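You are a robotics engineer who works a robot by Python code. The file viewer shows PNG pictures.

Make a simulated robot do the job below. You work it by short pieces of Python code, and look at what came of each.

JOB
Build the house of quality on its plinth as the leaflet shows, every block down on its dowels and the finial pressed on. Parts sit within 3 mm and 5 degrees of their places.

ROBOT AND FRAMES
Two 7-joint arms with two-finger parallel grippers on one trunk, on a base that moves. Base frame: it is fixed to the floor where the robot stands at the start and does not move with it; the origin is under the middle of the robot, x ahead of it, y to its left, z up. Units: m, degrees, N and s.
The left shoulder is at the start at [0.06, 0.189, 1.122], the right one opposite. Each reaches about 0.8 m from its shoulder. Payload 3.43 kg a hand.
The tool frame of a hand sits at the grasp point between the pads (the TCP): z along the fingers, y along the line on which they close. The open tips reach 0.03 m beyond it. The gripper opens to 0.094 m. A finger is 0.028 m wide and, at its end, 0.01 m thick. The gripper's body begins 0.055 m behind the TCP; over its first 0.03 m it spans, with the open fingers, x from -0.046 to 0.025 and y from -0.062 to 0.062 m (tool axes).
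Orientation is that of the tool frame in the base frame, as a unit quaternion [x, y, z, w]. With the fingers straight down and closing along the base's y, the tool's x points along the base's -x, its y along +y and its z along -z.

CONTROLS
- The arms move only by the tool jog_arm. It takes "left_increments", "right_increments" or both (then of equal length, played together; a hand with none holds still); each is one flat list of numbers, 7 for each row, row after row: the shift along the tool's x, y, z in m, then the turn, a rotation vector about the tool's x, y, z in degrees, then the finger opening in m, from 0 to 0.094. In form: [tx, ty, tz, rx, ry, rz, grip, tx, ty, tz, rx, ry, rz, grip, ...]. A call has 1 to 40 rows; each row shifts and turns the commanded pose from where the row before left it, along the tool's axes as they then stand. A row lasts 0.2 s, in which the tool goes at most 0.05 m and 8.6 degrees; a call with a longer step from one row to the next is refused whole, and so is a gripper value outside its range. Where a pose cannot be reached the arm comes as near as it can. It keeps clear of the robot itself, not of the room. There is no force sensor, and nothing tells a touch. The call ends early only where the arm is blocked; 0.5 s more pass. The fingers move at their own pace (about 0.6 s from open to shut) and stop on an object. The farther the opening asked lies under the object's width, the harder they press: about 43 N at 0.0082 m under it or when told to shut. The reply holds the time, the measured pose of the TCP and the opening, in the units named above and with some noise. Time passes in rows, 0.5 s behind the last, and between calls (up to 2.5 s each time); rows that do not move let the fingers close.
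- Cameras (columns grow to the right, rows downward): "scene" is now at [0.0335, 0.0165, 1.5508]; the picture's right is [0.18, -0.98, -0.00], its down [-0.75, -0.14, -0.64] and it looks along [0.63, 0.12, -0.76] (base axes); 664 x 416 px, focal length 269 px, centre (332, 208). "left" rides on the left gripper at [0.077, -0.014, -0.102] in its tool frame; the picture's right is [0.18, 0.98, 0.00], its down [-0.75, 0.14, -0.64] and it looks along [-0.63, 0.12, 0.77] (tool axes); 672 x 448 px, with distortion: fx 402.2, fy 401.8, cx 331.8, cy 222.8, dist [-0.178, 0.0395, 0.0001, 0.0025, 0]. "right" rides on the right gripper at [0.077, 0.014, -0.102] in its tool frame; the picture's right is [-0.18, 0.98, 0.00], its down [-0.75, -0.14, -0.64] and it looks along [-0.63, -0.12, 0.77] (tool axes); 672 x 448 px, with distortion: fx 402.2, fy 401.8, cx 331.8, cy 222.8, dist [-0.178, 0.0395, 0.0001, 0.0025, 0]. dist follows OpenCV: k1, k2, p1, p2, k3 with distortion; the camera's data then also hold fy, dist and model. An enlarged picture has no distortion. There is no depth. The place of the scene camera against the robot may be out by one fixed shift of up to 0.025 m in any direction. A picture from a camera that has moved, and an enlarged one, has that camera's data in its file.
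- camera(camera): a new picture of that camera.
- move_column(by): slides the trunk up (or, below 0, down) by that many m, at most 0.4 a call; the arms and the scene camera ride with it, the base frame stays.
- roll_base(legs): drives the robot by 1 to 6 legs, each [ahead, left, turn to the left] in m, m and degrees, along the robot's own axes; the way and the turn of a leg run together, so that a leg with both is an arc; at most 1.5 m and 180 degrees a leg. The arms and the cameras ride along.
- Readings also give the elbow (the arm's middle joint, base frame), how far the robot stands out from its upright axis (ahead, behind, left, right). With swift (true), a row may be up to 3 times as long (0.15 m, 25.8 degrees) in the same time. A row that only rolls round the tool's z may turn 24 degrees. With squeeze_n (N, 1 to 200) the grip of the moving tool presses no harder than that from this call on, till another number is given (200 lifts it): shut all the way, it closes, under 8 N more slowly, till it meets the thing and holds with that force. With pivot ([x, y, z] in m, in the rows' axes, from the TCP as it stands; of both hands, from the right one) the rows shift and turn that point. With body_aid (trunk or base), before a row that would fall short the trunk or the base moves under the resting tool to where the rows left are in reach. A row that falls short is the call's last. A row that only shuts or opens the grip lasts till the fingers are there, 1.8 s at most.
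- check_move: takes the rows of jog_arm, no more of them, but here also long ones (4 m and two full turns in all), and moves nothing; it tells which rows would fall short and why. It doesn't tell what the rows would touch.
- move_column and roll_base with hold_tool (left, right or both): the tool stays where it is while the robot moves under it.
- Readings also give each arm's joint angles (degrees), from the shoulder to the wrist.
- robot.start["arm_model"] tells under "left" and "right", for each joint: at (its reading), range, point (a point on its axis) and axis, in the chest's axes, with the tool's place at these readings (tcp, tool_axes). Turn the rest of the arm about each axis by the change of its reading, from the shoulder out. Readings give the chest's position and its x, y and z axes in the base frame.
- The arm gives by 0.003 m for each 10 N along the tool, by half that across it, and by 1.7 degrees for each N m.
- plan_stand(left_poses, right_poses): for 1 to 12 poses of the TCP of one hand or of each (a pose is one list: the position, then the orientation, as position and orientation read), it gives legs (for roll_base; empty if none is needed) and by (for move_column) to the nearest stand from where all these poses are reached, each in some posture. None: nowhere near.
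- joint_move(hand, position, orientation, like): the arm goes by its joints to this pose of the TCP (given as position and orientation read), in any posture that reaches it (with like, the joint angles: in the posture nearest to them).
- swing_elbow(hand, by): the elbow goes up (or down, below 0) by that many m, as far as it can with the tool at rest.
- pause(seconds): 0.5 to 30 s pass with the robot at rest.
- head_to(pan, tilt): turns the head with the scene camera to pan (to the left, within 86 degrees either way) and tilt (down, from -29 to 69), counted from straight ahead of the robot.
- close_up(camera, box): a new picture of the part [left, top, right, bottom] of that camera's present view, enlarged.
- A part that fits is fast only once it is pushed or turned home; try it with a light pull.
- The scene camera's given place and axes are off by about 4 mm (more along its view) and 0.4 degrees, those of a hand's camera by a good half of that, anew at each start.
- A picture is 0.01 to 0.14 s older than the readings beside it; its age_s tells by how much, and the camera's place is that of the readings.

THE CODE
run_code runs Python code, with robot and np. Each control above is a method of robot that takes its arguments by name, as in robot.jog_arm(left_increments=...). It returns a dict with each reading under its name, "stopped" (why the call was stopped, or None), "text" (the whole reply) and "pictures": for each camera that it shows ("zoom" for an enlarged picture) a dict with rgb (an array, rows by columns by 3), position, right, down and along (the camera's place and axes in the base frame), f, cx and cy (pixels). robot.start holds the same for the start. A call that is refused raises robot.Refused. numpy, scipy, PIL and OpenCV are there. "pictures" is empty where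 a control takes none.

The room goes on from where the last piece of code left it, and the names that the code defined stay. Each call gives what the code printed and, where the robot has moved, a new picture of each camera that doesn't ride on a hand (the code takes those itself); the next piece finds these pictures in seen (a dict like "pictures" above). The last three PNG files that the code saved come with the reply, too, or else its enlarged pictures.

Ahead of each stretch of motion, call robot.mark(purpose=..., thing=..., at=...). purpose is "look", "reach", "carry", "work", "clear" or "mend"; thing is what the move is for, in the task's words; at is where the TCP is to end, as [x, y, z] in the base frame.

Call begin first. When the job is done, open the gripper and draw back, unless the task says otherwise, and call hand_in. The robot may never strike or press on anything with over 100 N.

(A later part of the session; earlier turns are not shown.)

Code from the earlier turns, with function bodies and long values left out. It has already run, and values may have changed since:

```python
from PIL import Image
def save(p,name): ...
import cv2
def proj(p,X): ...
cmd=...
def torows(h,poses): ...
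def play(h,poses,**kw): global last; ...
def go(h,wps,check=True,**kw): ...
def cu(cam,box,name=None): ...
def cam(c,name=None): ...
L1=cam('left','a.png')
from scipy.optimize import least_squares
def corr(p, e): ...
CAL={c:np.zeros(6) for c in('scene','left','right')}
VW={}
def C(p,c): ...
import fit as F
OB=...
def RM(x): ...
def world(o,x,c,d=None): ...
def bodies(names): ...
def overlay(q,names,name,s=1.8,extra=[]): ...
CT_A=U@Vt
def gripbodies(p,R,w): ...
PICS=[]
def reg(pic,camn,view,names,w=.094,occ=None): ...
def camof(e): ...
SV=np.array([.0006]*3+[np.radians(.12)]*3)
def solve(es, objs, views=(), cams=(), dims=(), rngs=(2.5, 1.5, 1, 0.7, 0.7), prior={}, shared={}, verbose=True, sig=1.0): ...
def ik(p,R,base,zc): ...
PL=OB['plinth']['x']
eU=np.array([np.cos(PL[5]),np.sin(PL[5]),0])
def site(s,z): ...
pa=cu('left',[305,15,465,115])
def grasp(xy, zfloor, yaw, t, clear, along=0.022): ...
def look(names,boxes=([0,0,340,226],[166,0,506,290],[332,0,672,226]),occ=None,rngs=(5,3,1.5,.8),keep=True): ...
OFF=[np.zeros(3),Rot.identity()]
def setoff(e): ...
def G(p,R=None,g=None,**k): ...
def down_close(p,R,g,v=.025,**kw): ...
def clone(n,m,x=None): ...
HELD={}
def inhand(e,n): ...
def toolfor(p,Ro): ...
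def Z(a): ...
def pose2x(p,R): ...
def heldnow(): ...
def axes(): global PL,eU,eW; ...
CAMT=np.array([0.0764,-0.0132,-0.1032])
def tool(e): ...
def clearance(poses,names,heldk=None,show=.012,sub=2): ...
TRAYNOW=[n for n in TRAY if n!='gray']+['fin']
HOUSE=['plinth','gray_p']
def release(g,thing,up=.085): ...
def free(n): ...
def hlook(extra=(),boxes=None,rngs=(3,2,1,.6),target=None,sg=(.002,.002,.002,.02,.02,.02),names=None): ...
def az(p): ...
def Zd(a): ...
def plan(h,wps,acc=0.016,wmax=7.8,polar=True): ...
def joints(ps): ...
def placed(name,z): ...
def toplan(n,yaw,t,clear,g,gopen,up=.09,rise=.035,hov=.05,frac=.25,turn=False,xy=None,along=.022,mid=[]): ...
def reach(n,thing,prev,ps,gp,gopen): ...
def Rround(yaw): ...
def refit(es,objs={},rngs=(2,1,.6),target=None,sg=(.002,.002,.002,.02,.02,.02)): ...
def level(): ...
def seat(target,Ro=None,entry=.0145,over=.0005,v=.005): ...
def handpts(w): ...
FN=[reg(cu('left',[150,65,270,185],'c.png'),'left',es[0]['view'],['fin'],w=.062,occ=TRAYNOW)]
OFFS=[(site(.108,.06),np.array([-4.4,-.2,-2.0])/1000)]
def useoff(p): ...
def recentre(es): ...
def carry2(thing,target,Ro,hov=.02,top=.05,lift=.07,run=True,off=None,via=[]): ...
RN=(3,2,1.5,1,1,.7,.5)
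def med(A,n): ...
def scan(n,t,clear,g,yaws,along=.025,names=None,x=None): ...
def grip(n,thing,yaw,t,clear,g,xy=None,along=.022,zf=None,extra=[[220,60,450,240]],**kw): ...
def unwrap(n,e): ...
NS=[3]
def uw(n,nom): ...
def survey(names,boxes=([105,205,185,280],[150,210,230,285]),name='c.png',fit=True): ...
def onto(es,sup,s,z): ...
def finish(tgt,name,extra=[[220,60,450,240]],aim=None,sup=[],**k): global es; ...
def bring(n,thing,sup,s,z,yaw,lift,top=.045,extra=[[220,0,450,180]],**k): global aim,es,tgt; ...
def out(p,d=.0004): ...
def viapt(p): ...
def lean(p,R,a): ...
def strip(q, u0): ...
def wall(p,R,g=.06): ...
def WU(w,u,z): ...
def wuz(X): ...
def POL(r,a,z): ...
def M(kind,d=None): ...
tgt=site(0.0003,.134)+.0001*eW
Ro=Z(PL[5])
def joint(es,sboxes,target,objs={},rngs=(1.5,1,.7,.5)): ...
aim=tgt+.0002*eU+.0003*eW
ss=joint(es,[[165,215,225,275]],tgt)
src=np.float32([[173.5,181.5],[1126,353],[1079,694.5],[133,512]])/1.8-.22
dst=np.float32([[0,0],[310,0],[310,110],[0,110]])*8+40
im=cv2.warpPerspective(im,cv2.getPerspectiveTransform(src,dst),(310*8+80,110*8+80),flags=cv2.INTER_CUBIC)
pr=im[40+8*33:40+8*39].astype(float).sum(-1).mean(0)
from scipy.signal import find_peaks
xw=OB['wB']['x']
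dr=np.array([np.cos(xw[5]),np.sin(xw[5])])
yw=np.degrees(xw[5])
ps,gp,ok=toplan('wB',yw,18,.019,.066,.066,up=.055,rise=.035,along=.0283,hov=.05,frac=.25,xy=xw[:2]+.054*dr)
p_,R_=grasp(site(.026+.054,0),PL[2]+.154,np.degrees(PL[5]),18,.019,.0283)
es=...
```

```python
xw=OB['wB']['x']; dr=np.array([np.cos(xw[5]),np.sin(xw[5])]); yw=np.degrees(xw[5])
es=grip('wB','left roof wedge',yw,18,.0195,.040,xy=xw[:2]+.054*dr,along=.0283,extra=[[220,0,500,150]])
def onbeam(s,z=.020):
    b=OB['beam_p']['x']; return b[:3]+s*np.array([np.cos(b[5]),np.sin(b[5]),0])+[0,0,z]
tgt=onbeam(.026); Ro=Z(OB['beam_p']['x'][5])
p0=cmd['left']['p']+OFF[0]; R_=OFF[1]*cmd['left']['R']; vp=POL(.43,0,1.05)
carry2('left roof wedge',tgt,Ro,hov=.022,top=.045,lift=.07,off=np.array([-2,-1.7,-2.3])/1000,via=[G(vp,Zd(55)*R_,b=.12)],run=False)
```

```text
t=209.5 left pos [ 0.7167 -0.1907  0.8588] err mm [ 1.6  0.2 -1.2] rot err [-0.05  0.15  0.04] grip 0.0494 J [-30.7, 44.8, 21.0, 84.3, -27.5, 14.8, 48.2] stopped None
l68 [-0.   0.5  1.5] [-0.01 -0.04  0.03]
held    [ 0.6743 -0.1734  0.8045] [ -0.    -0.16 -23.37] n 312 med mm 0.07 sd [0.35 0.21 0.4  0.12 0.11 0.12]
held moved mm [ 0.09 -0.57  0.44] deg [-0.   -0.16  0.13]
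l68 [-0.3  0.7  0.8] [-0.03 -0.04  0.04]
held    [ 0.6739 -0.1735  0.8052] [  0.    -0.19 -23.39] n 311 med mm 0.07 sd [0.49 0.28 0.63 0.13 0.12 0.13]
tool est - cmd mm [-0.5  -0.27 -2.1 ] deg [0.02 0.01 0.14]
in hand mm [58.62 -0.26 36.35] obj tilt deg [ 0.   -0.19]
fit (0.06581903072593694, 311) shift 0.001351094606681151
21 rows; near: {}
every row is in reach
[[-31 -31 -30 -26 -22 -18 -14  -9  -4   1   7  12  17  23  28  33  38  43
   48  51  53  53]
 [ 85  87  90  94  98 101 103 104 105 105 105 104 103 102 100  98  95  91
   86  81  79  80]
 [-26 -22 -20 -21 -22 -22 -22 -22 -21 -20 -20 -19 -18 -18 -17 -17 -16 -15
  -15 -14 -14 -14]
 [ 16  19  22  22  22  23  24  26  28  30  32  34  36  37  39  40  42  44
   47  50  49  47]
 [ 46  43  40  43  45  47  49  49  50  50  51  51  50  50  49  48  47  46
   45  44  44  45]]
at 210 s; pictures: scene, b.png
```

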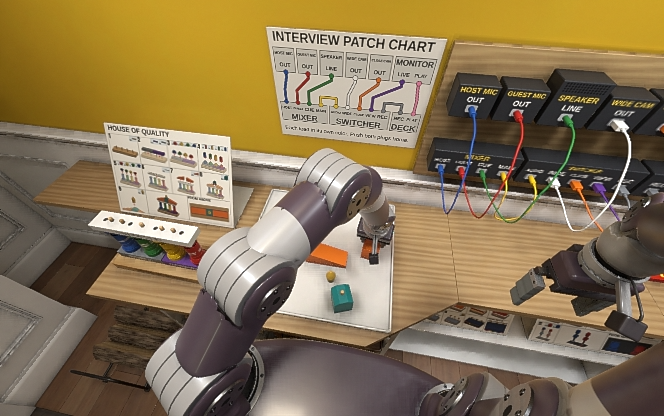

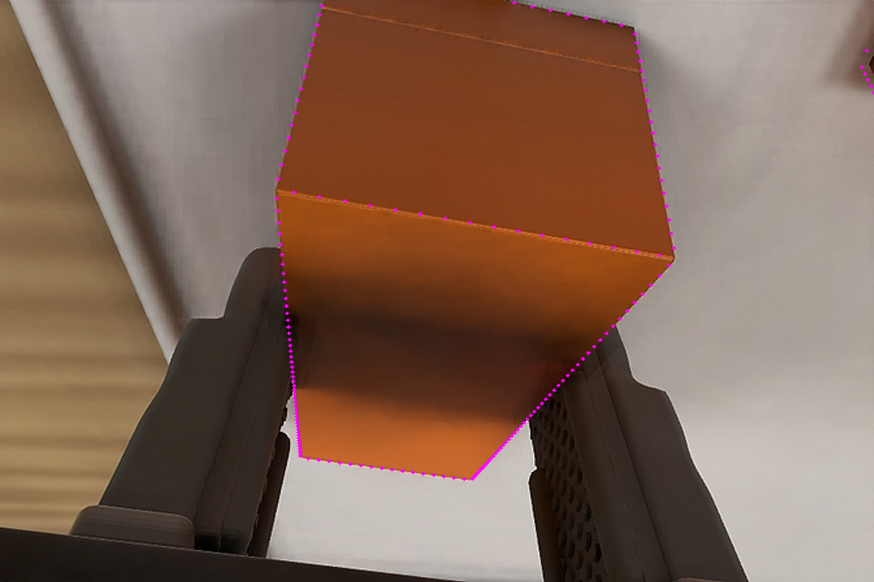

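```python
la=np.array([0.9443,0.6694,0.803]); lb=np.array([0.8367,0.2596,0.803]); lt=np.array([0.9778,0.2225,1.065])
LF=dict(o=lb,a=(la-lb)/np.linalg.norm(la-lb)); t_=lt-lb; t_-=LF['a']*(t_@LF['a']); LF['b']=t_/np.linalg.norm(t_); RES=.0002
def lgrid():
    A_,B_=np.meshgrid(np.arange(0,.425,RES),np.arange(0,.2,RES)); return LF['o']+A_[...,None]*LF['a']+B_[...,None]*LF['b']
def lortho(e):
    q=camof(e); X=lgrid(); uv=proj(q,X.reshape(-1,3)).reshape(*X.shape[:2],2).astype(np.float32); uv[(X-q['position'])@q['along']<.03]=-99
    rgb=np.asarray(q['rgb']).astype(np.uint8); g=cv2.cvtColor(rgb,cv2.COLOR_RGB2GRAY); im=cv2.remap(g,uv[...,0],uv[...,1],cv2.INTER_CUBIC).astype(np.float32)
    m=cv2.remap(np.ones_like(g),uv[...,0],uv[...,1],cv2.INTER_NEAREST); bl=cv2.GaussianBlur(im,(0,0),14)
    ok_=cv2.erode((m*(bl>70)).astype(np.uint8),np.ones((41,41)))
    return cv2.GaussianBlur(np.clip(128+(im-bl)/(bl+5)*200,0,255),(0,0),1.3).astype(np.uint8),ok_
def lmatch(r,n):
    (ir,mr),(i2,m2)=r,n; m=mr*m2
    if m.sum()<500: return np.zeros((0,2)),np.zeros((0,2))
    p=cv2.goodFeaturesToTrack(ir,400,.04,15,mask=m,blockSize=15)
    if p is None: return np.zeros((0,2)),np.zeros((0,2))
    q,st,er=cv2.calcOpticalFlowPyrLK(ir,i2,p,None,winSize=(41,41),maxLevel=2); bk,st2,_=cv2.calcOpticalFlowPyrLK(i2,ir,q,None,winSize=(41,41),maxLevel=2)
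    k=(st[:,0]>0)&(st2[:,0]>0)&(np.linalg.norm(bk-p,axis=-1)[:,0]<.3)&(er[:,0]<14); return p[k,0].astype(float),q[k,0].astype(float)
def l3d(p): return LF['o']+p[:,:1]*RES*LF['a']+p[:,1:]*RES*LF['b']
first=lambda v:[e for e in PICS if e['view']==v][0]
VS=['l64','l66','l60','l61','l52','l53','l48','l36','l32','l11','l6']
for it in range(3):
    OR={v:lortho(first(v)) for v in VS}; Xs=[]
    for v in VS[2:]:
        p,q=lmatch(OR['l64'],OR[v])
        if len(p)<15: continue
        c1=camof(first('l64'))['position']; c2=camof(first(v))['position']; d1=l3d(p)-c1; d2=l3d(q)-c2; d1/=np.linalg.norm(d1,axis=1)[:,None]; d2/=np.linalg.norm(d2,axis=1)[:,None]
        nn=np.cross(d1,d2); s=(np.cross(c2-c1,d2)*nn).sum(1)/(nn*nn).sum(1); X=c1+s[:,None]*d1; Xs.append(np.c_[X,np.linalg.norm(nn,axis=1)])
        if it==2: print(v,len(p),'shift mm',np.round(np.median(q-p,0)*RES*1000,2),'spread',np.round(np.std(q-p,0)*RES*1000,2))
    X=np.vstack(Xs); nr=np.cross(LF['a'],LF['b']); Dd=X[:,:3]-LF['o']; A_=np.c_[np.ones(len(X)),Dd@LF['a'],Dd@LF['b']]
    c=least_squares(lambda c:(A_@c-Dd@nr)*X[:,3]*1e4,np.zeros(3),loss='soft_l1').x; print(c)
    LF['o']=LF['o']+c[0]*nr; a_=LF['a']+c[1]*nr; b_=LF['b']+c[2]*nr; LF['a']=a_/np.linalg.norm(a_); b_-=LF['a']*(b_@LF['a']); LF['b']=b_/np.linalg.norm(b_)
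Image.fromarray(np.vstack([OR['l64'][0]*OR['l64'][1],OR['l52'][0]*OR['l52'][1]])[::2,::2]).save('a.png')
```

```text
[-0.0016 -0.012   0.0133]
[-0.0003  0.0024 -0.003 ]
l52 61 shift mm [-0.81 -0.75] spread [0.05 0.27]
l53 50 shift mm [-0.58 -0.58] spread [0.05 0.25]
l48 93 shift mm [-0.73 -1.37] spread [0.05 0.18]
l36 35 shift mm [-1.21 -0.81] spread [0.09 0.11]
l32 29 shift mm [-1.25 -0.83] spread [0.09 0.11]
l6 17 shift mm [-1.14 -0.63] spread [0.22 0.15]
[ 0.      0.0002 -0.0008]
at 210 s; pictures: a.png
```

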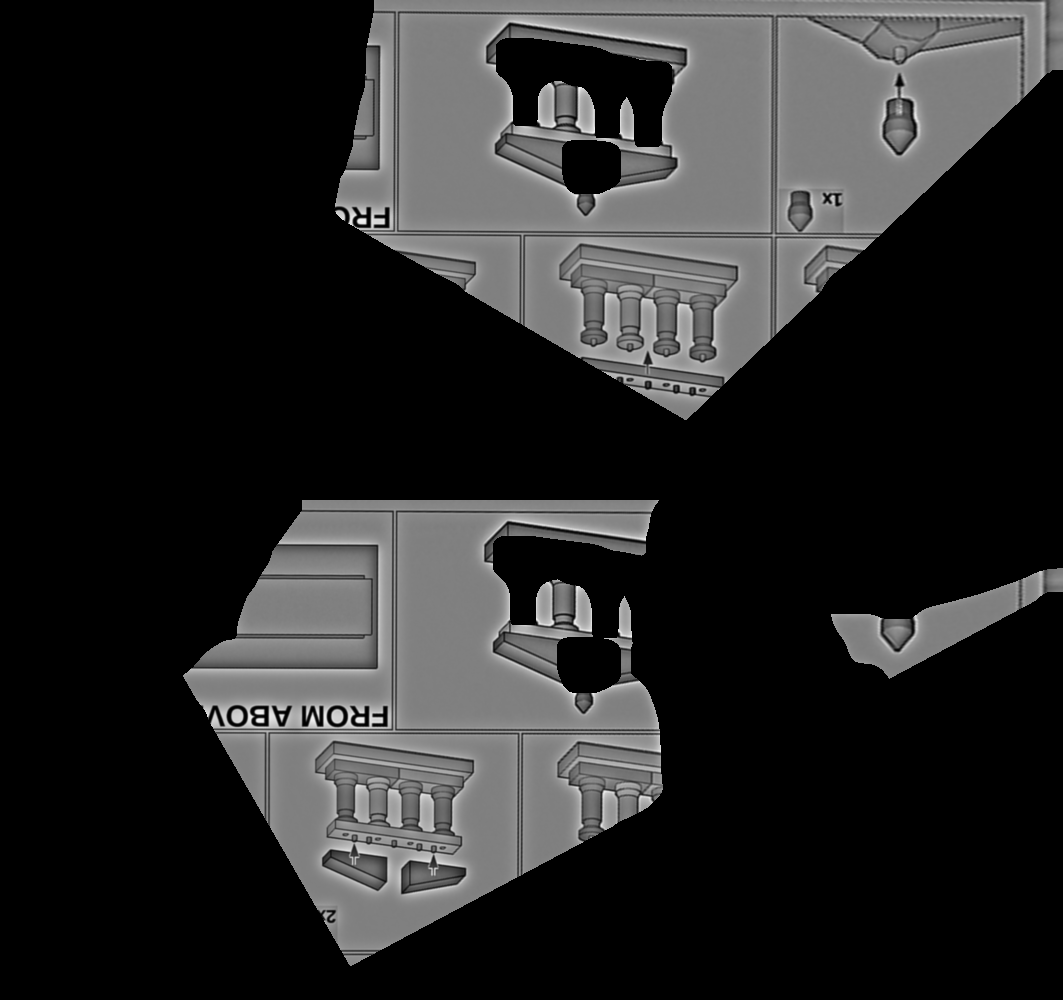

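```python
def simview(p,R,names,heldk,w):
    q=dict(L1); Rm=R.as_matrix(); A=CT_A@Rm.T; q['position']=p+Rm@CAMT; q['right'],q['down'],q['along']=A
    hx=pose2x(p+R.apply(HELD['p']),R*HELD['R']); B=bodies(names)+[(M(heldk),hx[:3],RM(hx))]+gripbodies(p,Rm,w); out={}
    for n in names:
        P,T=world(OB[n],OB[n]['x'],q['position']); k=(P-q['position'])@q['along']>.04; P=P[k];T=T[k]; uv=proj(q,P); k=(uv[:,0]>3)&(uv[:,0]<668)&(uv[:,1]>3)&(uv[:,1]<290)&(np.linalg.norm(P-q['position'],axis=1)<1.5*((P-q['position'])@q['along']))
        if k.sum():
            v=F.visible(P[k],q['position'],B)
            if v.sum(): out[n]=(int(v.sum()),int((np.abs(T[k][v]@eW)>.6).sum()))
    return out
tp,tR=toolfor(tgt,Ro)
for du,dw in((0,0),(0,-.02),(0,-.03),(0,-.04),(-.02,-.04),(0,-.05),(-.03,-.05),(0,.06),(-.03,.075)):
    print(du,dw,simview(tp+du*eU+dw*eW+[0,0,.028],tR,HOUSE,'wedge',.049))
```

```text
0 0 {'plinth': (10, 6)}
0 -0.02 {'plinth': (13, 4), 'beam_p': (16, 0)}
0 -0.03 {'plinth': (16, 8), 'beam_p': (35, 3)}
0 -0.04 {'plinth': (17, 10), 'gray_p': (8, 0), 'beam_p': (86, 23)}
-0.02 -0.04 {'plinth': (23, 10), 'gray_p': (18, 0), 'beam_p': (75, 19)}
0 -0.05 {'plinth': (17, 10), 'gray_p': (8, 0), 'beam_p': (102, 26)}
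-0.03 -0.05 {'plinth': (25, 10), 'gray_p': (22, 0), 'beam_p': (88, 23)}
0 0.06 {'plinth': (11, 11), 'gray_p': (12, 0), 'bcol_p': (1, 1), 'beam_p': (103, 24)}
-0.03 0.075 {'plinth': (11, 11), 'gray_p': (30, 2), 'bbase_p': (3, 3), 'gcol_p': (10, 0), 'gcap_p': (7, 0), 'beam_p': (161, 37)}
at 210 s; pictures: none, as the robot has not moved
```

```python
d=OFF[0]-np.array([-2,-1.7,-2.3])/1000
wp=[G(p0+[0,0,.07],v=.035,b=.035),G(POL(.45,0,1.03),Zd(55)*R_,b=.12),G(tp+d-.015*eU+.063*eW+[0,0,.03],tR)]
ps=plan('left',wp); b=clearance(ps[1:],TRAYNOW+HOUSE,'wedge',show=.04); t=robot.check_move(left_increments=torows('left',ps))['text']; print(t)
assert t.startswith('every') and min(x for x,k in b.values())>.01
robot.mark(purpose='carry',thing='left roof wedge',at=tp.tolist()); play('left',ps)
es=hlook(target=tgt,extra=[[440,0,640,140]],rngs=RN); eA=es
overlay(camof(es[2]),HOUSE+['held'],'a.png',s=1.5); H=cam('left','b.png')
Zs=cu('scene',[90,170,210,270]); overlay(C(Zs,'scene2'),HOUSE+['held'],'c.png',s=1.3)
```

```text
19 rows; near: {'held-wA': (39.9, 0), 'held-leaflet': (37.5, 10), 'held-beam_p': (33.2, 17)}
every row is in reach
t=214.6 left pos [0.8003 0.4648 1.065 ] err mm [-1.3  2.4 -2.6] rot err [-0.01  0.31  0.05] grip 0.0494 J [46.1, 38.2, 6.3, 69.2, -15.2, 54.2, 50.8] stopped None
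l69 [-0.6 -0.4  0.6] [-0.03  0.1   0.05]
held    [0.788  0.4192 1.0126] [-0.15  0.35 74.3 ] n 245 med mm 0.06 sd [0.1  0.15 0.18 0.09 0.1  0.09]
tool est - cmd mm [-1.3  -0.16 -2.63] deg [0.02 0.38 0.33]
in hand mm [58.61 -0.38 36.13] obj tilt deg [-0.15  0.35]
slip mm [-0.01 -0.13 -0.22]
held - target (u,w,z) mm [-13.49  63.19  29.97]
at 215 s; pictures: scene, a.png, b.png, c.png
```

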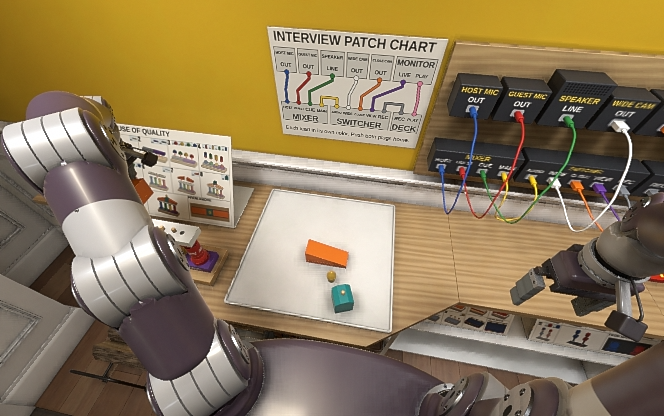

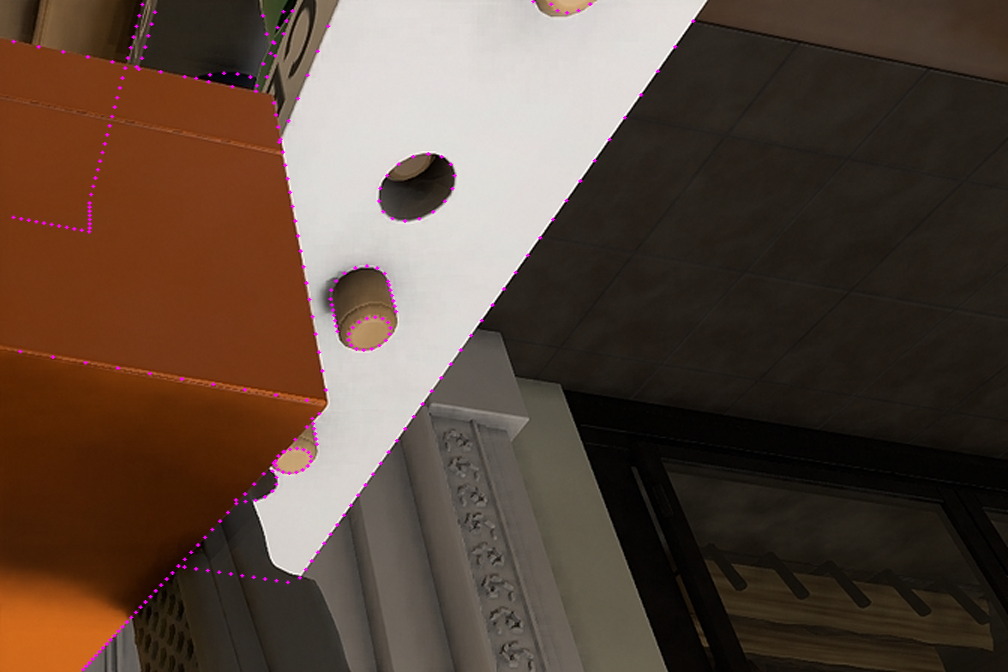

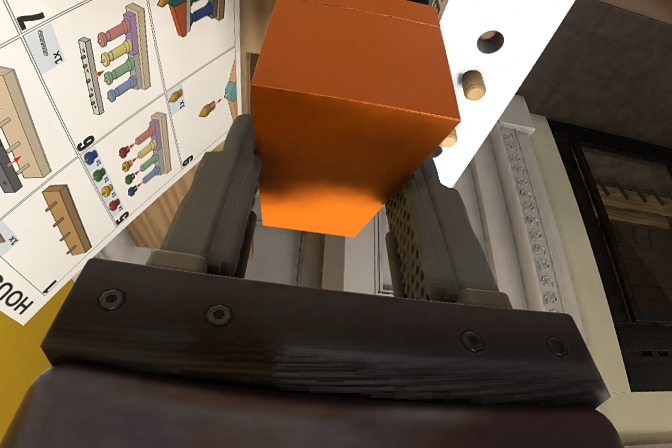

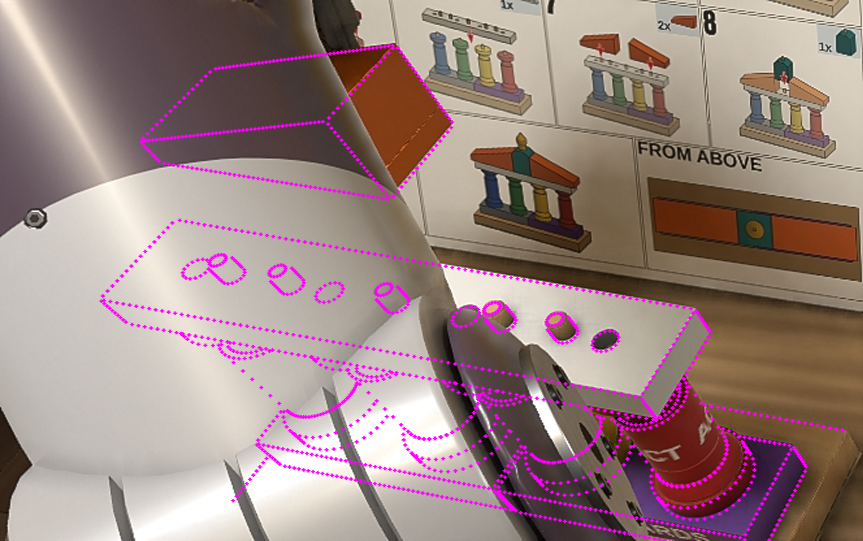

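```python
def leafreg(eref,enew):
    v=enew['view']; r=lortho(eref)
    for it in range(2):
        p,q=lmatch(r,lortho(enew)); X=l3d(p); uv=proj(camof(enew),l3d(q))
        f=lambda x:np.r_[((proj(corr(enew['pic'],CAL['left']+x),X)-uv)/.6).ravel(),x/SV]
        s=least_squares(f,VW[v],loss='soft_l1',x_scale=.001); VW[v]=s.x
    cov=np.linalg.inv(s.jac.T@s.jac); print('leaflet pts',len(p),'res px',round(float(np.median(np.abs(s.fun[:-6]))*.6),2),'view',np.round(s.x[:3]*1000,2),np.round(np.degrees(s.x[3:]),2),'sd',np.round(np.sqrt(np.diag(cov))[:3]*1000,2))
    p,R=tool(enew); OB['held']['x']=pose2x(p+R.apply(HELD['p']),R*HELD['R']); setoff(enew)
def showheld(target,Ro): print('held - target',uw('held',target),'yaw',round(float(np.degrees((Z(OB['held']['x'][5])*Ro.inv()).as_rotvec()[2])),2),'tilt',np.round(np.degrees(OB['held']['x'][3:5]),2))
aim=tgt+.0002*eU
tp,tR=toolfor(aim,Ro)
go('left',[G(tp+[0,0,.027],tR,v=.025,b=.008),G(tp+[0,0,.0175],v=.007)])
es=look(HOUSE+['held'],rngs=None,keep=False); print('by reading:'); p,R=tool(es[0]); OB['held']['x']=pose2x(p+R.apply(HELD['p']),R*HELD['R']); showheld(tgt,Ro)
leafreg(eA[0],es[0]); showheld(tgt,Ro)
overlay(camof(es[1]),HOUSE+['held'],'a.png',s=1.3)
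Zs=cu('scene',[115,180,205,260]); overlay(C(Zs,'scene2'),HOUSE+['held'],'c.png',s=1.5)
```

```text
t=215.9 left pos [0.7446 0.4945 1.0535] err mm [-0.   1.6 -1.8] rot err [-0.18  0.5   0.35] grip 0.0494 J [52.9, 31.3, 10.4, 78.7, -14.8, 46.1, 45.3] stopped None
by reading:
held - target [ 0.08 -0.78 17.78] yaw 0.08 tilt [-0.09  0.12]
leaflet pts 159 res px 0.03 view [-0.24  0.69 -0.15] [0.21 0.03 0.23] sd [0.29 0.32 0.13]
tool est - cmd mm [-1.91 -0.01 -2.18] deg [-0.26  0.74  0.3 ]
held - target [-0.16 -0.9  18.24] yaw -0.03 tilt [-0.28  0.36]
at 216 s; pictures: scene, a.png, c.png
```

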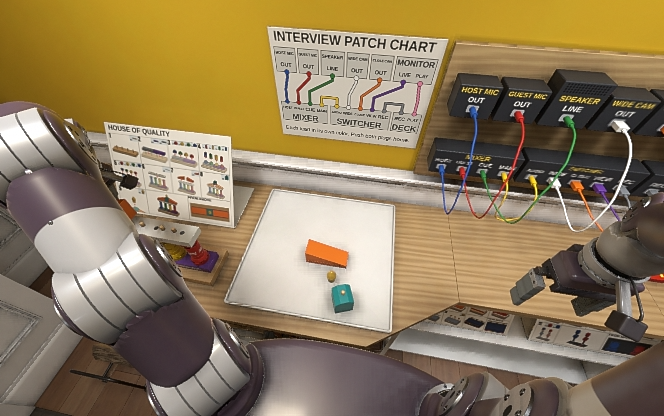

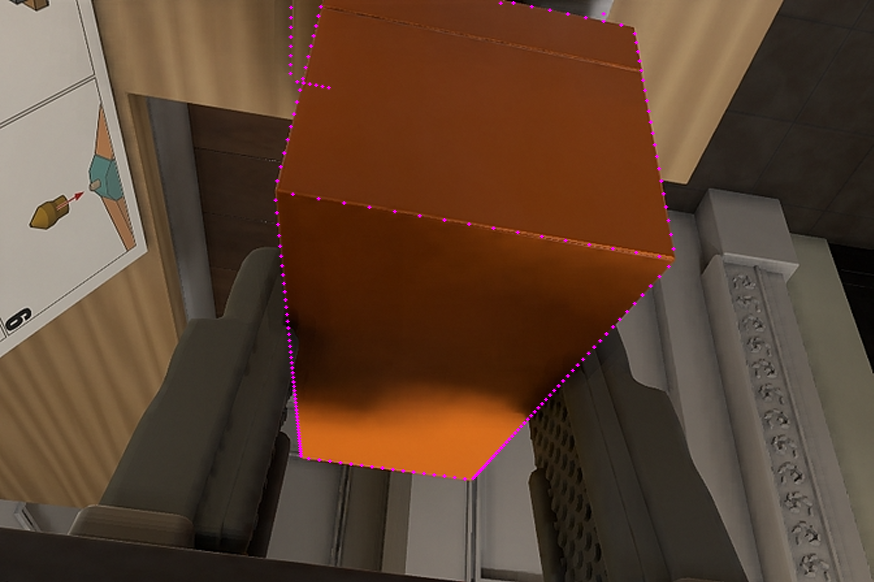

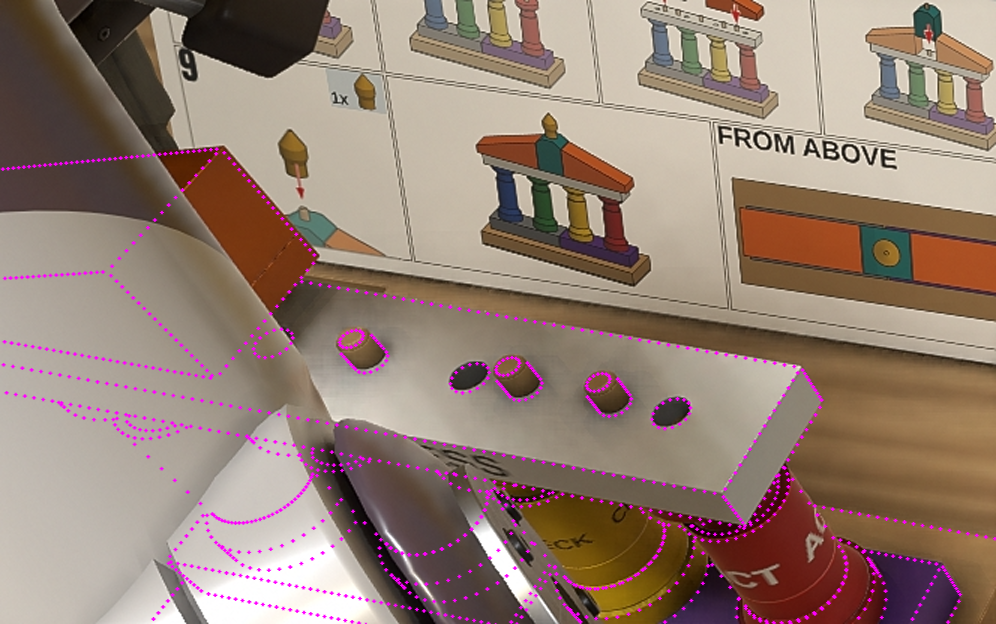

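```python
eB=es
seat(tgt+.0002*eU-.0002*eW,Ro,entry=.0145,over=.0006,v=.004)
es=look(HOUSE+['held'],rngs=None,keep=False); leafreg(eB[0],es[0]); showheld(tgt,Ro)
x0=OB['held']['x'].copy(); solve(es,{'held':[0,1,2,3,4,5]},rngs=(2,1,.6),prior={'held':(x0,[.002]*3+[.02]*3)}); inhand(es[0],'held'); showheld(tgt,Ro)
overlay(camof(es[1]),HOUSE+['held'],'a.png',s=1.3)
Zs=cu('scene',[115,190,185,250],'b.png'); overlay(C(Zs,'scene2'),HOUSE+['held'],'c.png',s=1.5)
```

```text
t=217.1 left pos [0.7444 0.4938 1.0367] err mm [-0.6  1.  -0. ] rot err [-0.24  0.57  0.35] grip 0.0494 J [52.8, 31.8, 11.9, 79.6, -15.8, 42.9, 46.7] stopped None
leaflet pts 149 res px 0.03 view [0.91 1.11 0.17] [-0.03 -0.05  0.09] sd [0.3  0.31 0.13]
tool est - cmd mm [-2.08 -0.14 -0.5 ] deg [-0.1   0.63  0.25]
held - target [ 0.19 -0.31  0.94] yaw -0.05 tilt [ 0.16 -0.11]
held    [0.7308 0.45   0.9836] [ 0.17 -0.16 73.95] n 237 med mm 0.07 sd [0.06 0.07 0.07 0.05 0.09 0.05]
in hand mm [58.62 -0.4  36.15] obj tilt deg [ 0.17 -0.16]
held - target [ 0.19 -0.29  0.92] yaw -0.04 tilt [ 0.17 -0.16]
at 217 s; pictures: scene, a.png, b.png, c.png
```

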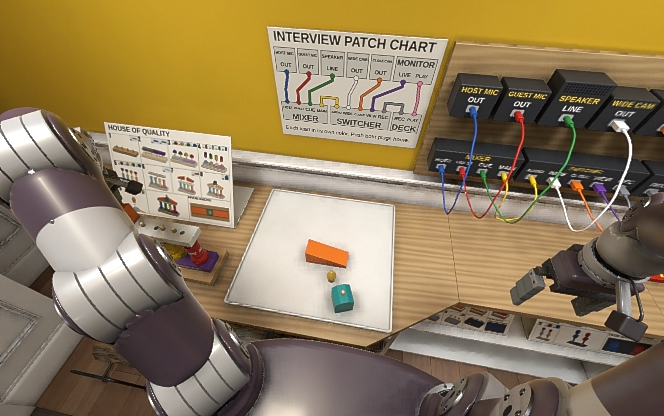

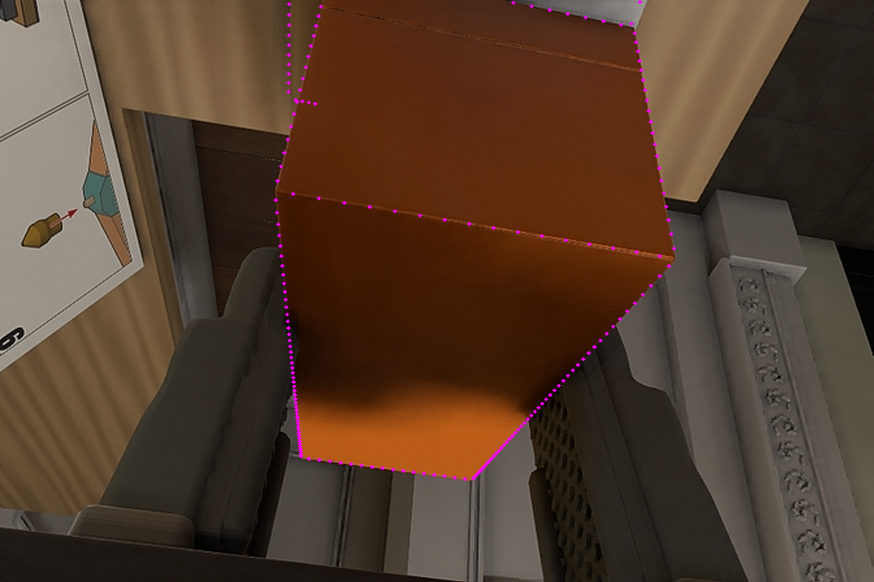

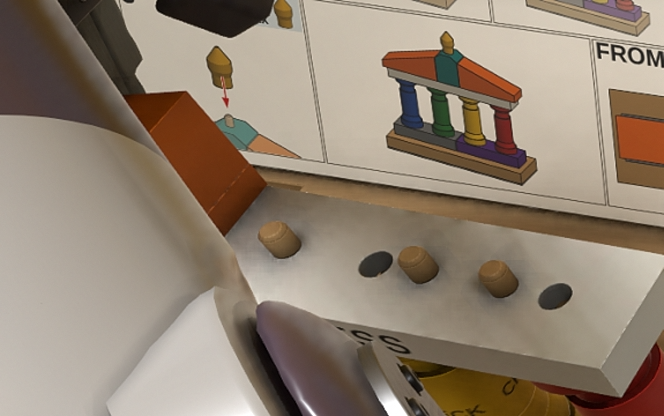

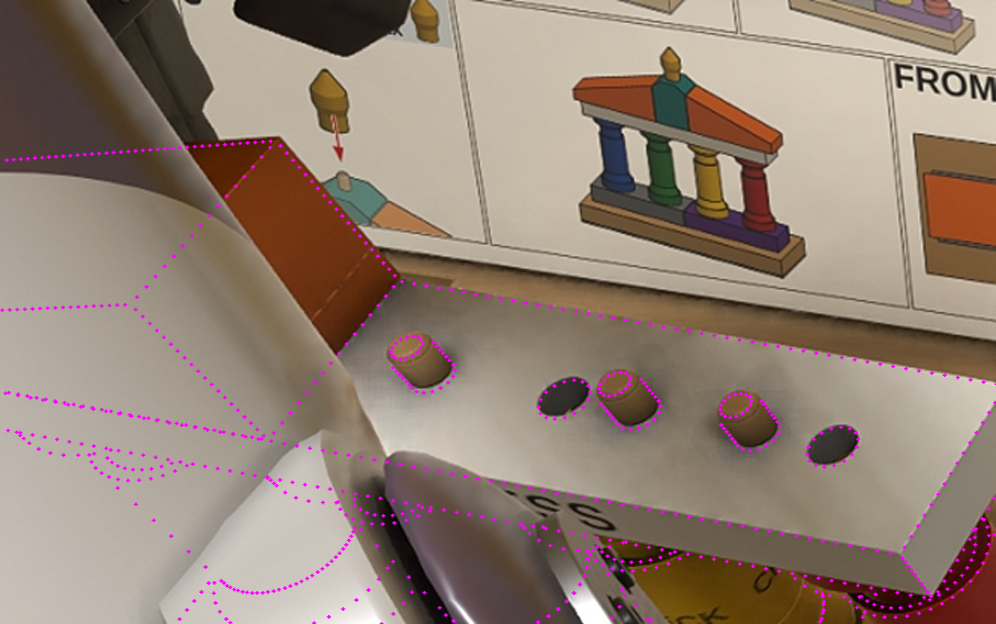

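```python
OFFS.append((cmd['left']['p'].copy(),OFF[0].copy())); placed('wB_p',tgt[2])
xw=OB['wA']['x']; dr=np.array([np.cos(xw[5]),np.sin(xw[5])]); yw=np.degrees(xw[5])+180
ps,gp,ok=toplan('wA',yw,12,.0145,.066,.066,up=.052,rise=.045,along=.0283,hov=.055,frac=.35,xy=xw[:2]+.046*dr); joints(ps); b=clearance(ps,TRAYNOW+HOUSE,show=.03)
if ok: es=reach('wA','right roof wedge','left roof wedge',ps,gp,.066)
survey(['beam_p','wB_p'],boxes=([80,180,170,265],),fit=False)
```

```text
18 rows; near: {'finger-wB_p': (7.9, 0), 'finger-wA': (7.5, 17)}
every row is in reach
[[ 53  53  49  45  40  35  29  24  18  12   6   0  -5 -10 -15 -18 -20]
 [ 79  78  83  89  93  97 101 104 105 106 106 105 103 100  97  94  92]
 [-15 -14 -15 -17 -18 -19 -19 -20 -22 -22 -23 -23 -23 -22 -21 -20 -20]
 [ 44  48  48  48  48  48  47  45  43  41  39  38  37  36  36  36  37]
 [ 46  44  50  58  65  72  79  86  93  99 105 111 116 120 124 126 126]]
17 rows; near: {'finger-beam_p': (28.6, 0), 'finger-wB_p': (7.9, 0)}
t=217.7 left pos [0.7422 0.4927 1.034 ] err mm [-2.8 -0.1 -2.7] rot err [-0.24  0.01  0.27] grip 0.0655 J [52.9, 31.6, 12.1, 80.0, -15.4, 42.2, 46.5] stopped None
t=222.3 left pos [ 0.6952 -0.0368  0.9053] err mm [-0.2 -0.2 -1. ] rot err [-0.22  0.1   0.29] grip 0.0655 J [-19.4, 30.2, 26.1, 93.3, -20.2, 35.5, 126.9] stopped None
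l72 [-0.2 -1.   0.3] [ 0.11 -0.02 -0.08]
wA      [0.7064 0.0141 0.8041] [   0.      0.   -105.02] n 186 med mm 0.04 sd [0.26 0.35 0.13]
wA moved mm [-0.43  0.8   0.  ] deg [0.   0.   0.12]
tool est - cmd mm [ 0.51 -2.63 -2.15] deg [-0.22 -0.06  0.46]
beam_p scene - map (u,w,z) [0.02 0.1  0.  ]
wB_p scene - map (u,w,z) [ 0.22 -0.02  0.  ]
at 222 s; pictures: scene, a.png, c.png
```

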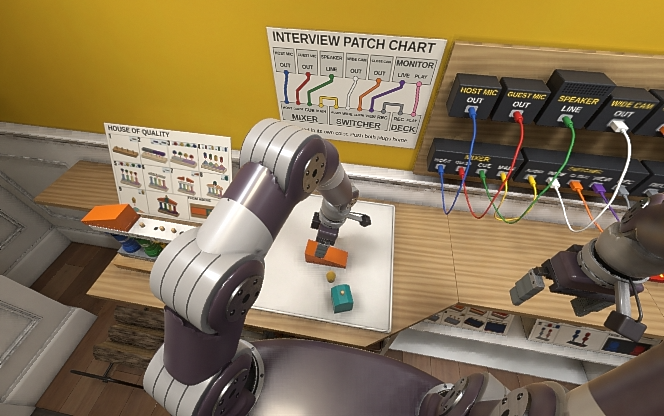

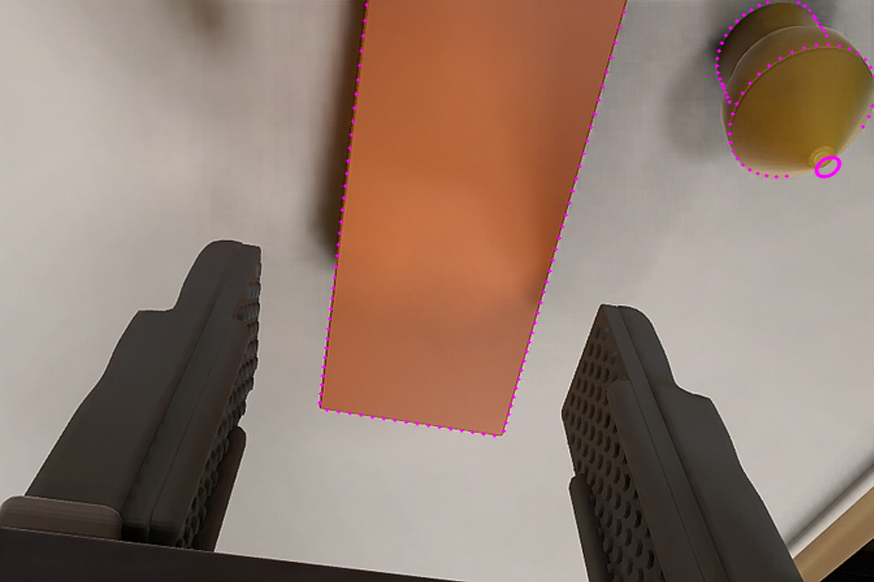

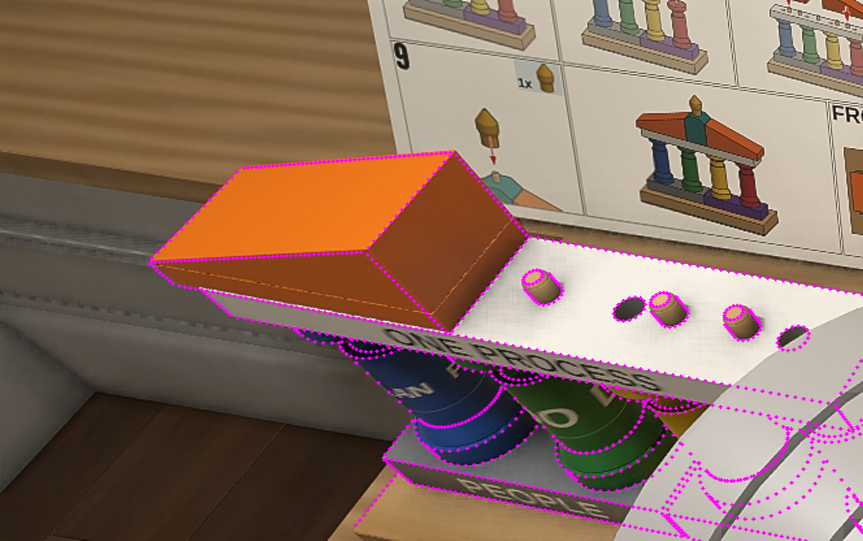

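```python
FN.append(reg(cu('left',[420,0,560,100]),'left',es[0]['view'],['fin'],w=.066,occ=TRAYNOW)); FN[-1]['skip']=True
xw=OB['wA']['x'].copy(); dr=np.array([np.cos(xw[5]),np.sin(xw[5])]); yw=np.degrees(xw[5])+180
gp,gR=grasp(xw[:2]+.042*dr,xw[2],yw,12,.017,.0283)
robot.mark(purpose='reach',thing='right roof wedge',at=gp.tolist()); down_close(gp,gR,.040)
TRAYNOW.remove('wA'); clone('wA','held')
es=look(['key','held'],rngs=None,keep=False,occ=TRAYNOW+['held'])
v='s%d'%NS[0]; NS[0]+=1; ss=[reg(cu('scene',[295,225,385,318]),'scene2',v,['key','held'],occ=TRAYNOW+['held'])]; ss[0]['skip']=True
A=solve(es+ss,{'held':[0,1,3,4,5]},views=[es[0]['view'],v],rngs=(3,2,1.5,1,.7,.5),prior={'held':(xw,[.002,.002,.0005,.003,.003,.02])})
setoff(es[0]); inhand(es[0],'held'); print('moved',(OB['held']['x']-xw)[:3]*1000,med(A,'held'))
overlay(camof(es[1]),TRAYNOW+['held'],'a.png',s=1.3); overlay(camof(ss[0]),TRAYNOW+['held'],'b.png',s=1.5)
```

```text
t=224.0 left pos [ 0.694  -0.0291  0.8548] err mm [ 0.5  0.4 -0.7] rot err [0.03 0.27 0.32] grip 0.0492 J [-18.6, 36.2, 29.4, 90.5, -23.2, 30.3, 129.6] stopped None
l73 [-0.4 -2.   0.1] [ 0.08 -0.01 -0.06]
s11 [-0.2  0.2 -0.1] [0.   0.02 0.  ]
held    [0.7059 0.0135 0.8041] [  -0.01    0.02 -105.06] n 306 med mm 0.06 sd [0.23 0.24 0.11 0.14 0.11]
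tool est - cmd mm [ 0.13 -2.64 -2.3 ] deg [0.05 0.12 0.44]
in hand mm [-35.76  -0.22  57.98] obj tilt deg [-0.01  0.02]
moved [-0.5378 -0.6508  0.    ] (0.0636882569220337, 306)
at 224 s; pictures: scene, a.png, b.png
```

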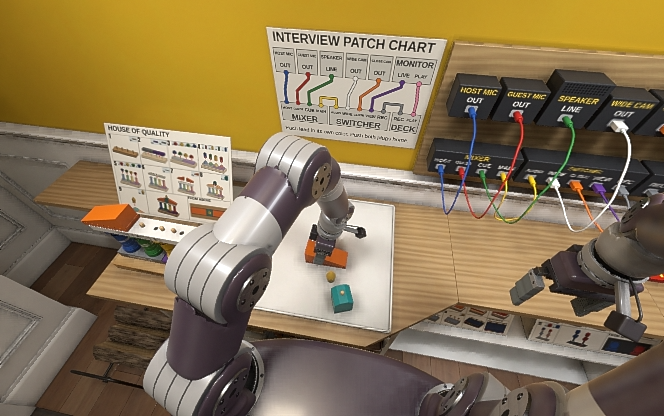

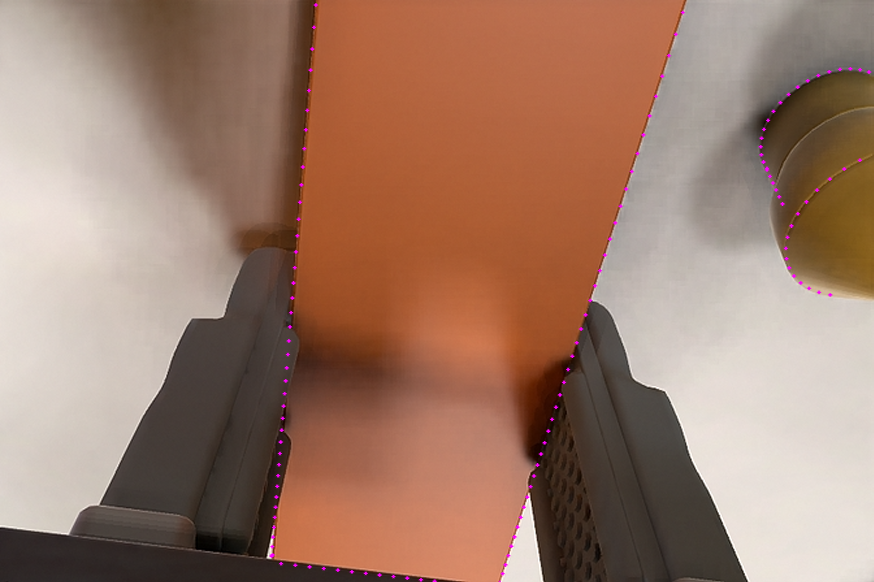

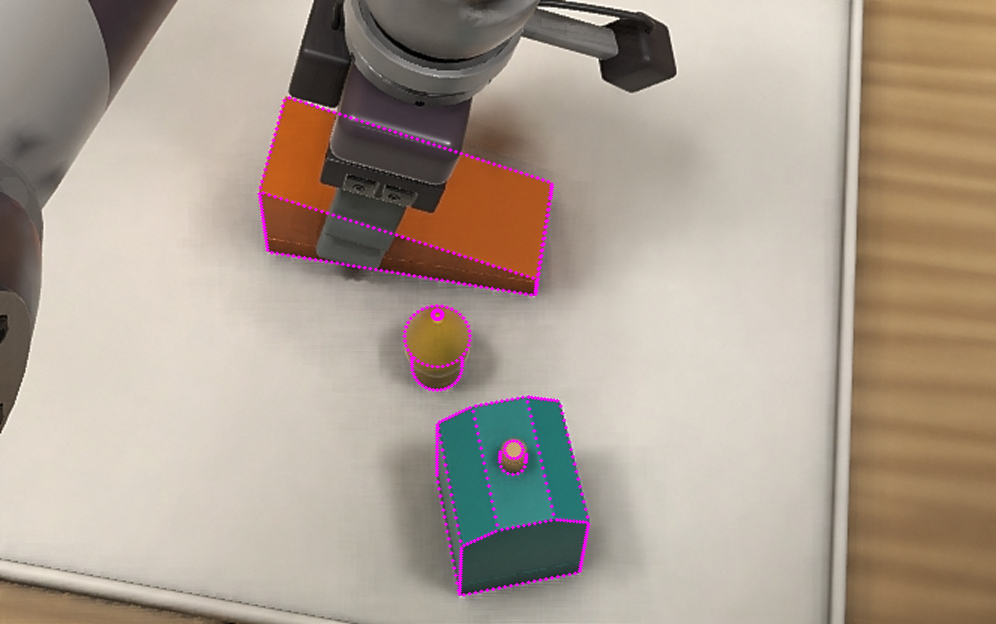

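```python
tgt=onbeam(-.026); Ro=Z(OB['beam_p']['x'][5]+np.pi)
p0=cmd['left']['p']+OFF[0]; R_=OFF[1]*cmd['left']['R']
carry2('right roof wedge',tgt,Ro,hov=.021,top=.05,lift=.09,off=np.array([-1.5,-1.7,-2.0])/1000,via=[G(POL(.39,2,1.06),R_,b=.1)])
HK=(HELD['p'].copy(),HELD['R'])
es=hlook(target=tgt,rngs=(2,1.5,1),sg=(.0005,.0005,.0005,.003,.003,.005)); ss=joint(es,[[150,195,230,275]],tgt); showheld(tgt,Ro)
overlay(camof(ss[0]),HOUSE+['held'],'a.png',s=1.6); overlay(camof(es[0]),HOUSE+['held'],'b.png',s=1.3)
```

```text
15 rows; near: {}
every row is in reach
t=228.0 left pos [0.705  0.3573 1.0525] err mm [-0.1  1.3 -2.2] rot err [-0.01  0.08  0.19] grip 0.0492 J [41.6, 12.6, 17.8, 99.5, -13.5, 42.7, 57.1] stopped None
l74 [-0.1  0.  -0.1] [-0.01 -0.   -0.01]
held    [0.7173 0.4014 1.0026] [  -0.16   -0.03 -106.12] n 74 med mm 0.01 sd [0.35 0.48 0.45 0.16 0.16 0.13]
tool est - cmd mm [-0.92  0.04 -2.81] deg [-0.06  0.07  0.31]
in hand mm [-35.73  -0.15  58.12] obj tilt deg [-0.16 -0.03]
slip mm [0.04 0.07 0.14]
held - target (u,w,z) mm [ 1.74  0.17 19.96]
l74 [-0.6  0.3 -0.7] [-0.03  0.09  0.03]
s12 [0.1 0.2 0.2] [-0.05 -0.01 -0.03]
held    [0.7176 0.4014 1.0035] [  -0.01    0.12 -106.09] n 234 med mm 0.03 sd [0.4  0.32 0.53 0.2  0.22 0.11]
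tool est - cmd mm [-0.63 -0.34 -2.17] deg [-0.04  0.16  0.37]
in hand mm [-36.14  -0.15  57.92] obj tilt deg [-0.01  0.12]
held - target [ 1.82  0.43 20.89] yaw -179.99
held - target [ 1.82  0.43 20.89] yaw -0.07 tilt [-0.01  0.12]
at 228 s; pictures: scene, a.png, b.png
```

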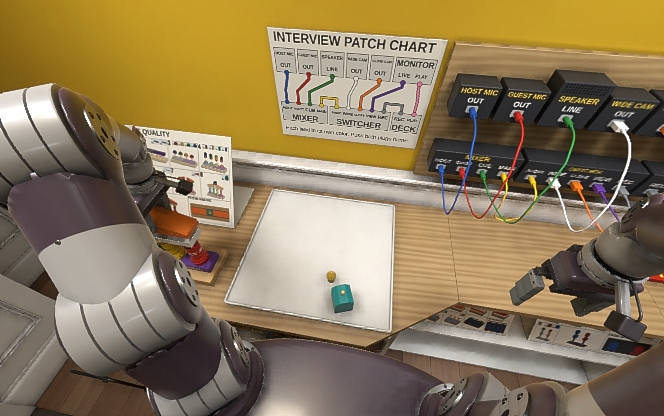

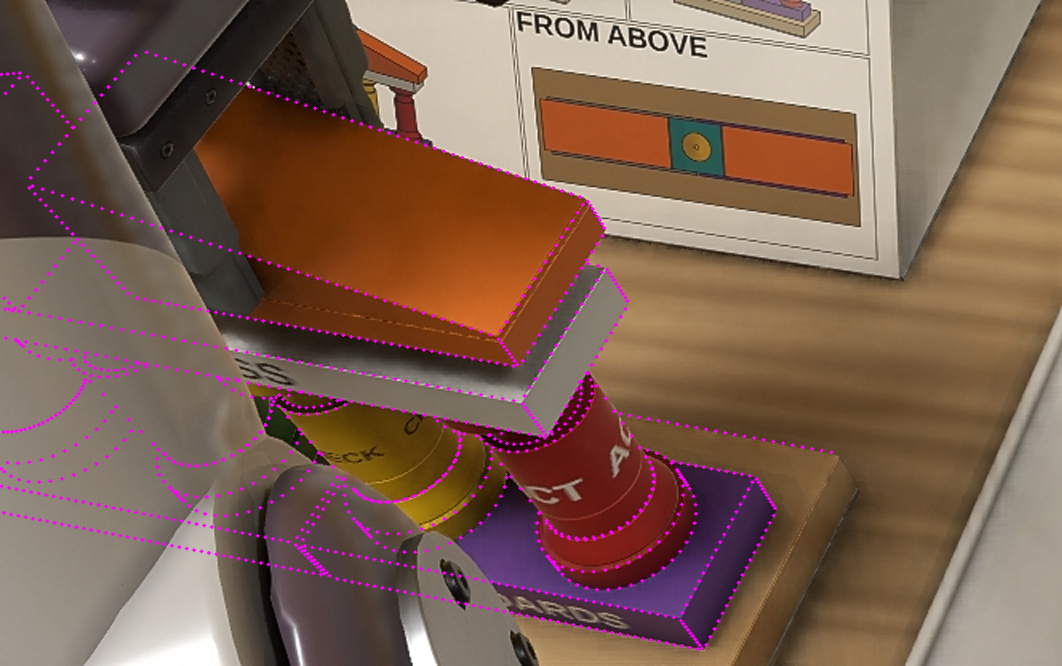

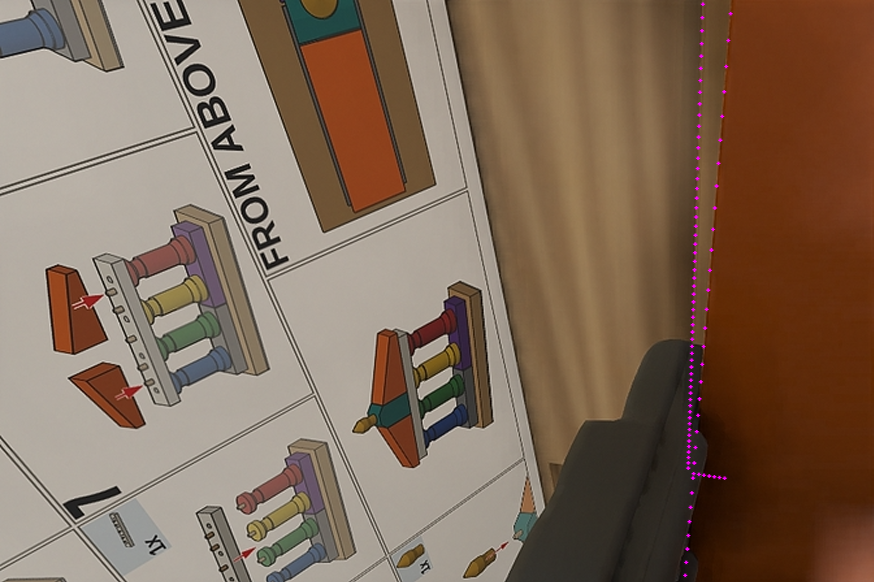

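```python
v=es[0]['view']; keep=(VW[v].copy(),OB['held']['x'].copy(),list(OFF)); xs=[OB['held']['x'].copy()]
for ref in('l64','l66','l69'):
    try: leafreg(first(ref),es[0]); showheld(tgt,Ro)
    except Exception as ex: print(ref,ex)
    VW[v]=keep[0].copy()
OB['held']['x']=keep[1].copy(); OFF[:]=keep[2]
```

```text
leaflet pts 119 res px 0.04 view [ 0.76 -0.33 -2.1 ] [-0.24 -0.08 -0.25] sd [0.37 0.42 0.21]
tool est - cmd mm [-1.75 -1.37 -1.49] deg [ 0.14 -0.19  0.41]
held - target [ 0.75 -0.14 21.8 ] yaw -0.03 tilt [ 0.17 -0.23]
leaflet pts 109 res px 0.05 view [-0.16 -0.15 -1.74] [-0.06  0.06 -0.1 ] sd [0.36 0.4  0.21]
tool est - cmd mm [-1.13 -1.3  -1.86] deg [-0.03  0.04  0.42]
held - target [ 0.79  0.27 21.24] yaw -0.02 tilt [0. 0.]
leaflet pts 103 res px 0.04 view [ 0.61 -0.24 -1.53] [-0.12 -0.01 -0.03] sd [0.6  0.47 0.23]
tool est - cmd mm [-1.74 -1.04 -1.98] deg [0.04 0.04 0.33]
held - target [ 0.93 -0.33 21.17] yaw -0.11 tilt [0.07 0.  ]
at 228 s; pictures: none, as the robot has not moved
```

```python
OFF[0]=OFF[0]-.00045*eU-.0003*eW+[0,0,.0002]; eB=es
seat(tgt-.0002*eU,Ro,entry=.0145,over=.0006,v=.004)
es=hlook(target=tgt,rngs=(2,1.5,1),sg=(.0005,.0005,.0005,.003,.003,.005)); ss=joint(es,[[150,195,230,275]],tgt); showheld(tgt,Ro)
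overlay(camof(ss[0]),HOUSE+['held'],'a.png',s=1.6); save(ss[0]['pic'],'b.png')
```

```text
t=229.4 left pos [0.7048 0.3547 1.0332] err mm [0.3 0.2 0.2] rot err [-0.    0.21  0.03] grip 0.0492 J [41.2, 13.6, 19.6, 100.3, -14.7, 39.3, 58.9] stopped None
l75 [-0.  0. -0.] [-0.02  0.04  0.  ]
held    [0.7166 0.3982 0.9819] [   0.09   -0.01 -106.22] n 75 med mm 0.02 sd [0.34 0.48 0.45 0.16 0.16 0.13]
tool est - cmd mm [-1.11 -2.06 -2.15] deg [0.11 0.18 0.16]
in hand mm [-36.09  -0.14  57.98] obj tilt deg [ 0.09 -0.01]
slip mm [0.05 0.01 0.07]
held - target (u,w,z) mm [-1.46  0.43 -0.74]
l75 [-0.   0.2 -0.2] [-0.02  0.04  0.01]
s13 [-0.4  0.7 -0.2] [ 0.04  0.   -0.13]
held    [0.7157 0.399  0.9822] [   0.56    1.3  -105.83] n 219 med mm 0.11 sd [0.45 0.36 0.65 0.26 0.29 0.14]
tool est - cmd mm [-1.13 -2.14 -1.91] deg [0.11 0.19 0.16]
in hand mm [-36.68   1.    58.1 ] obj tilt deg [0.56 1.3 ]
held - target [-0.94 -0.71 -0.48] yaw -179.73
held - target [-0.94 -0.71 -0.48] yaw 0.18 tilt [0.56 1.3 ]
at 229 s; pictures: scene, a.png, b.png
```

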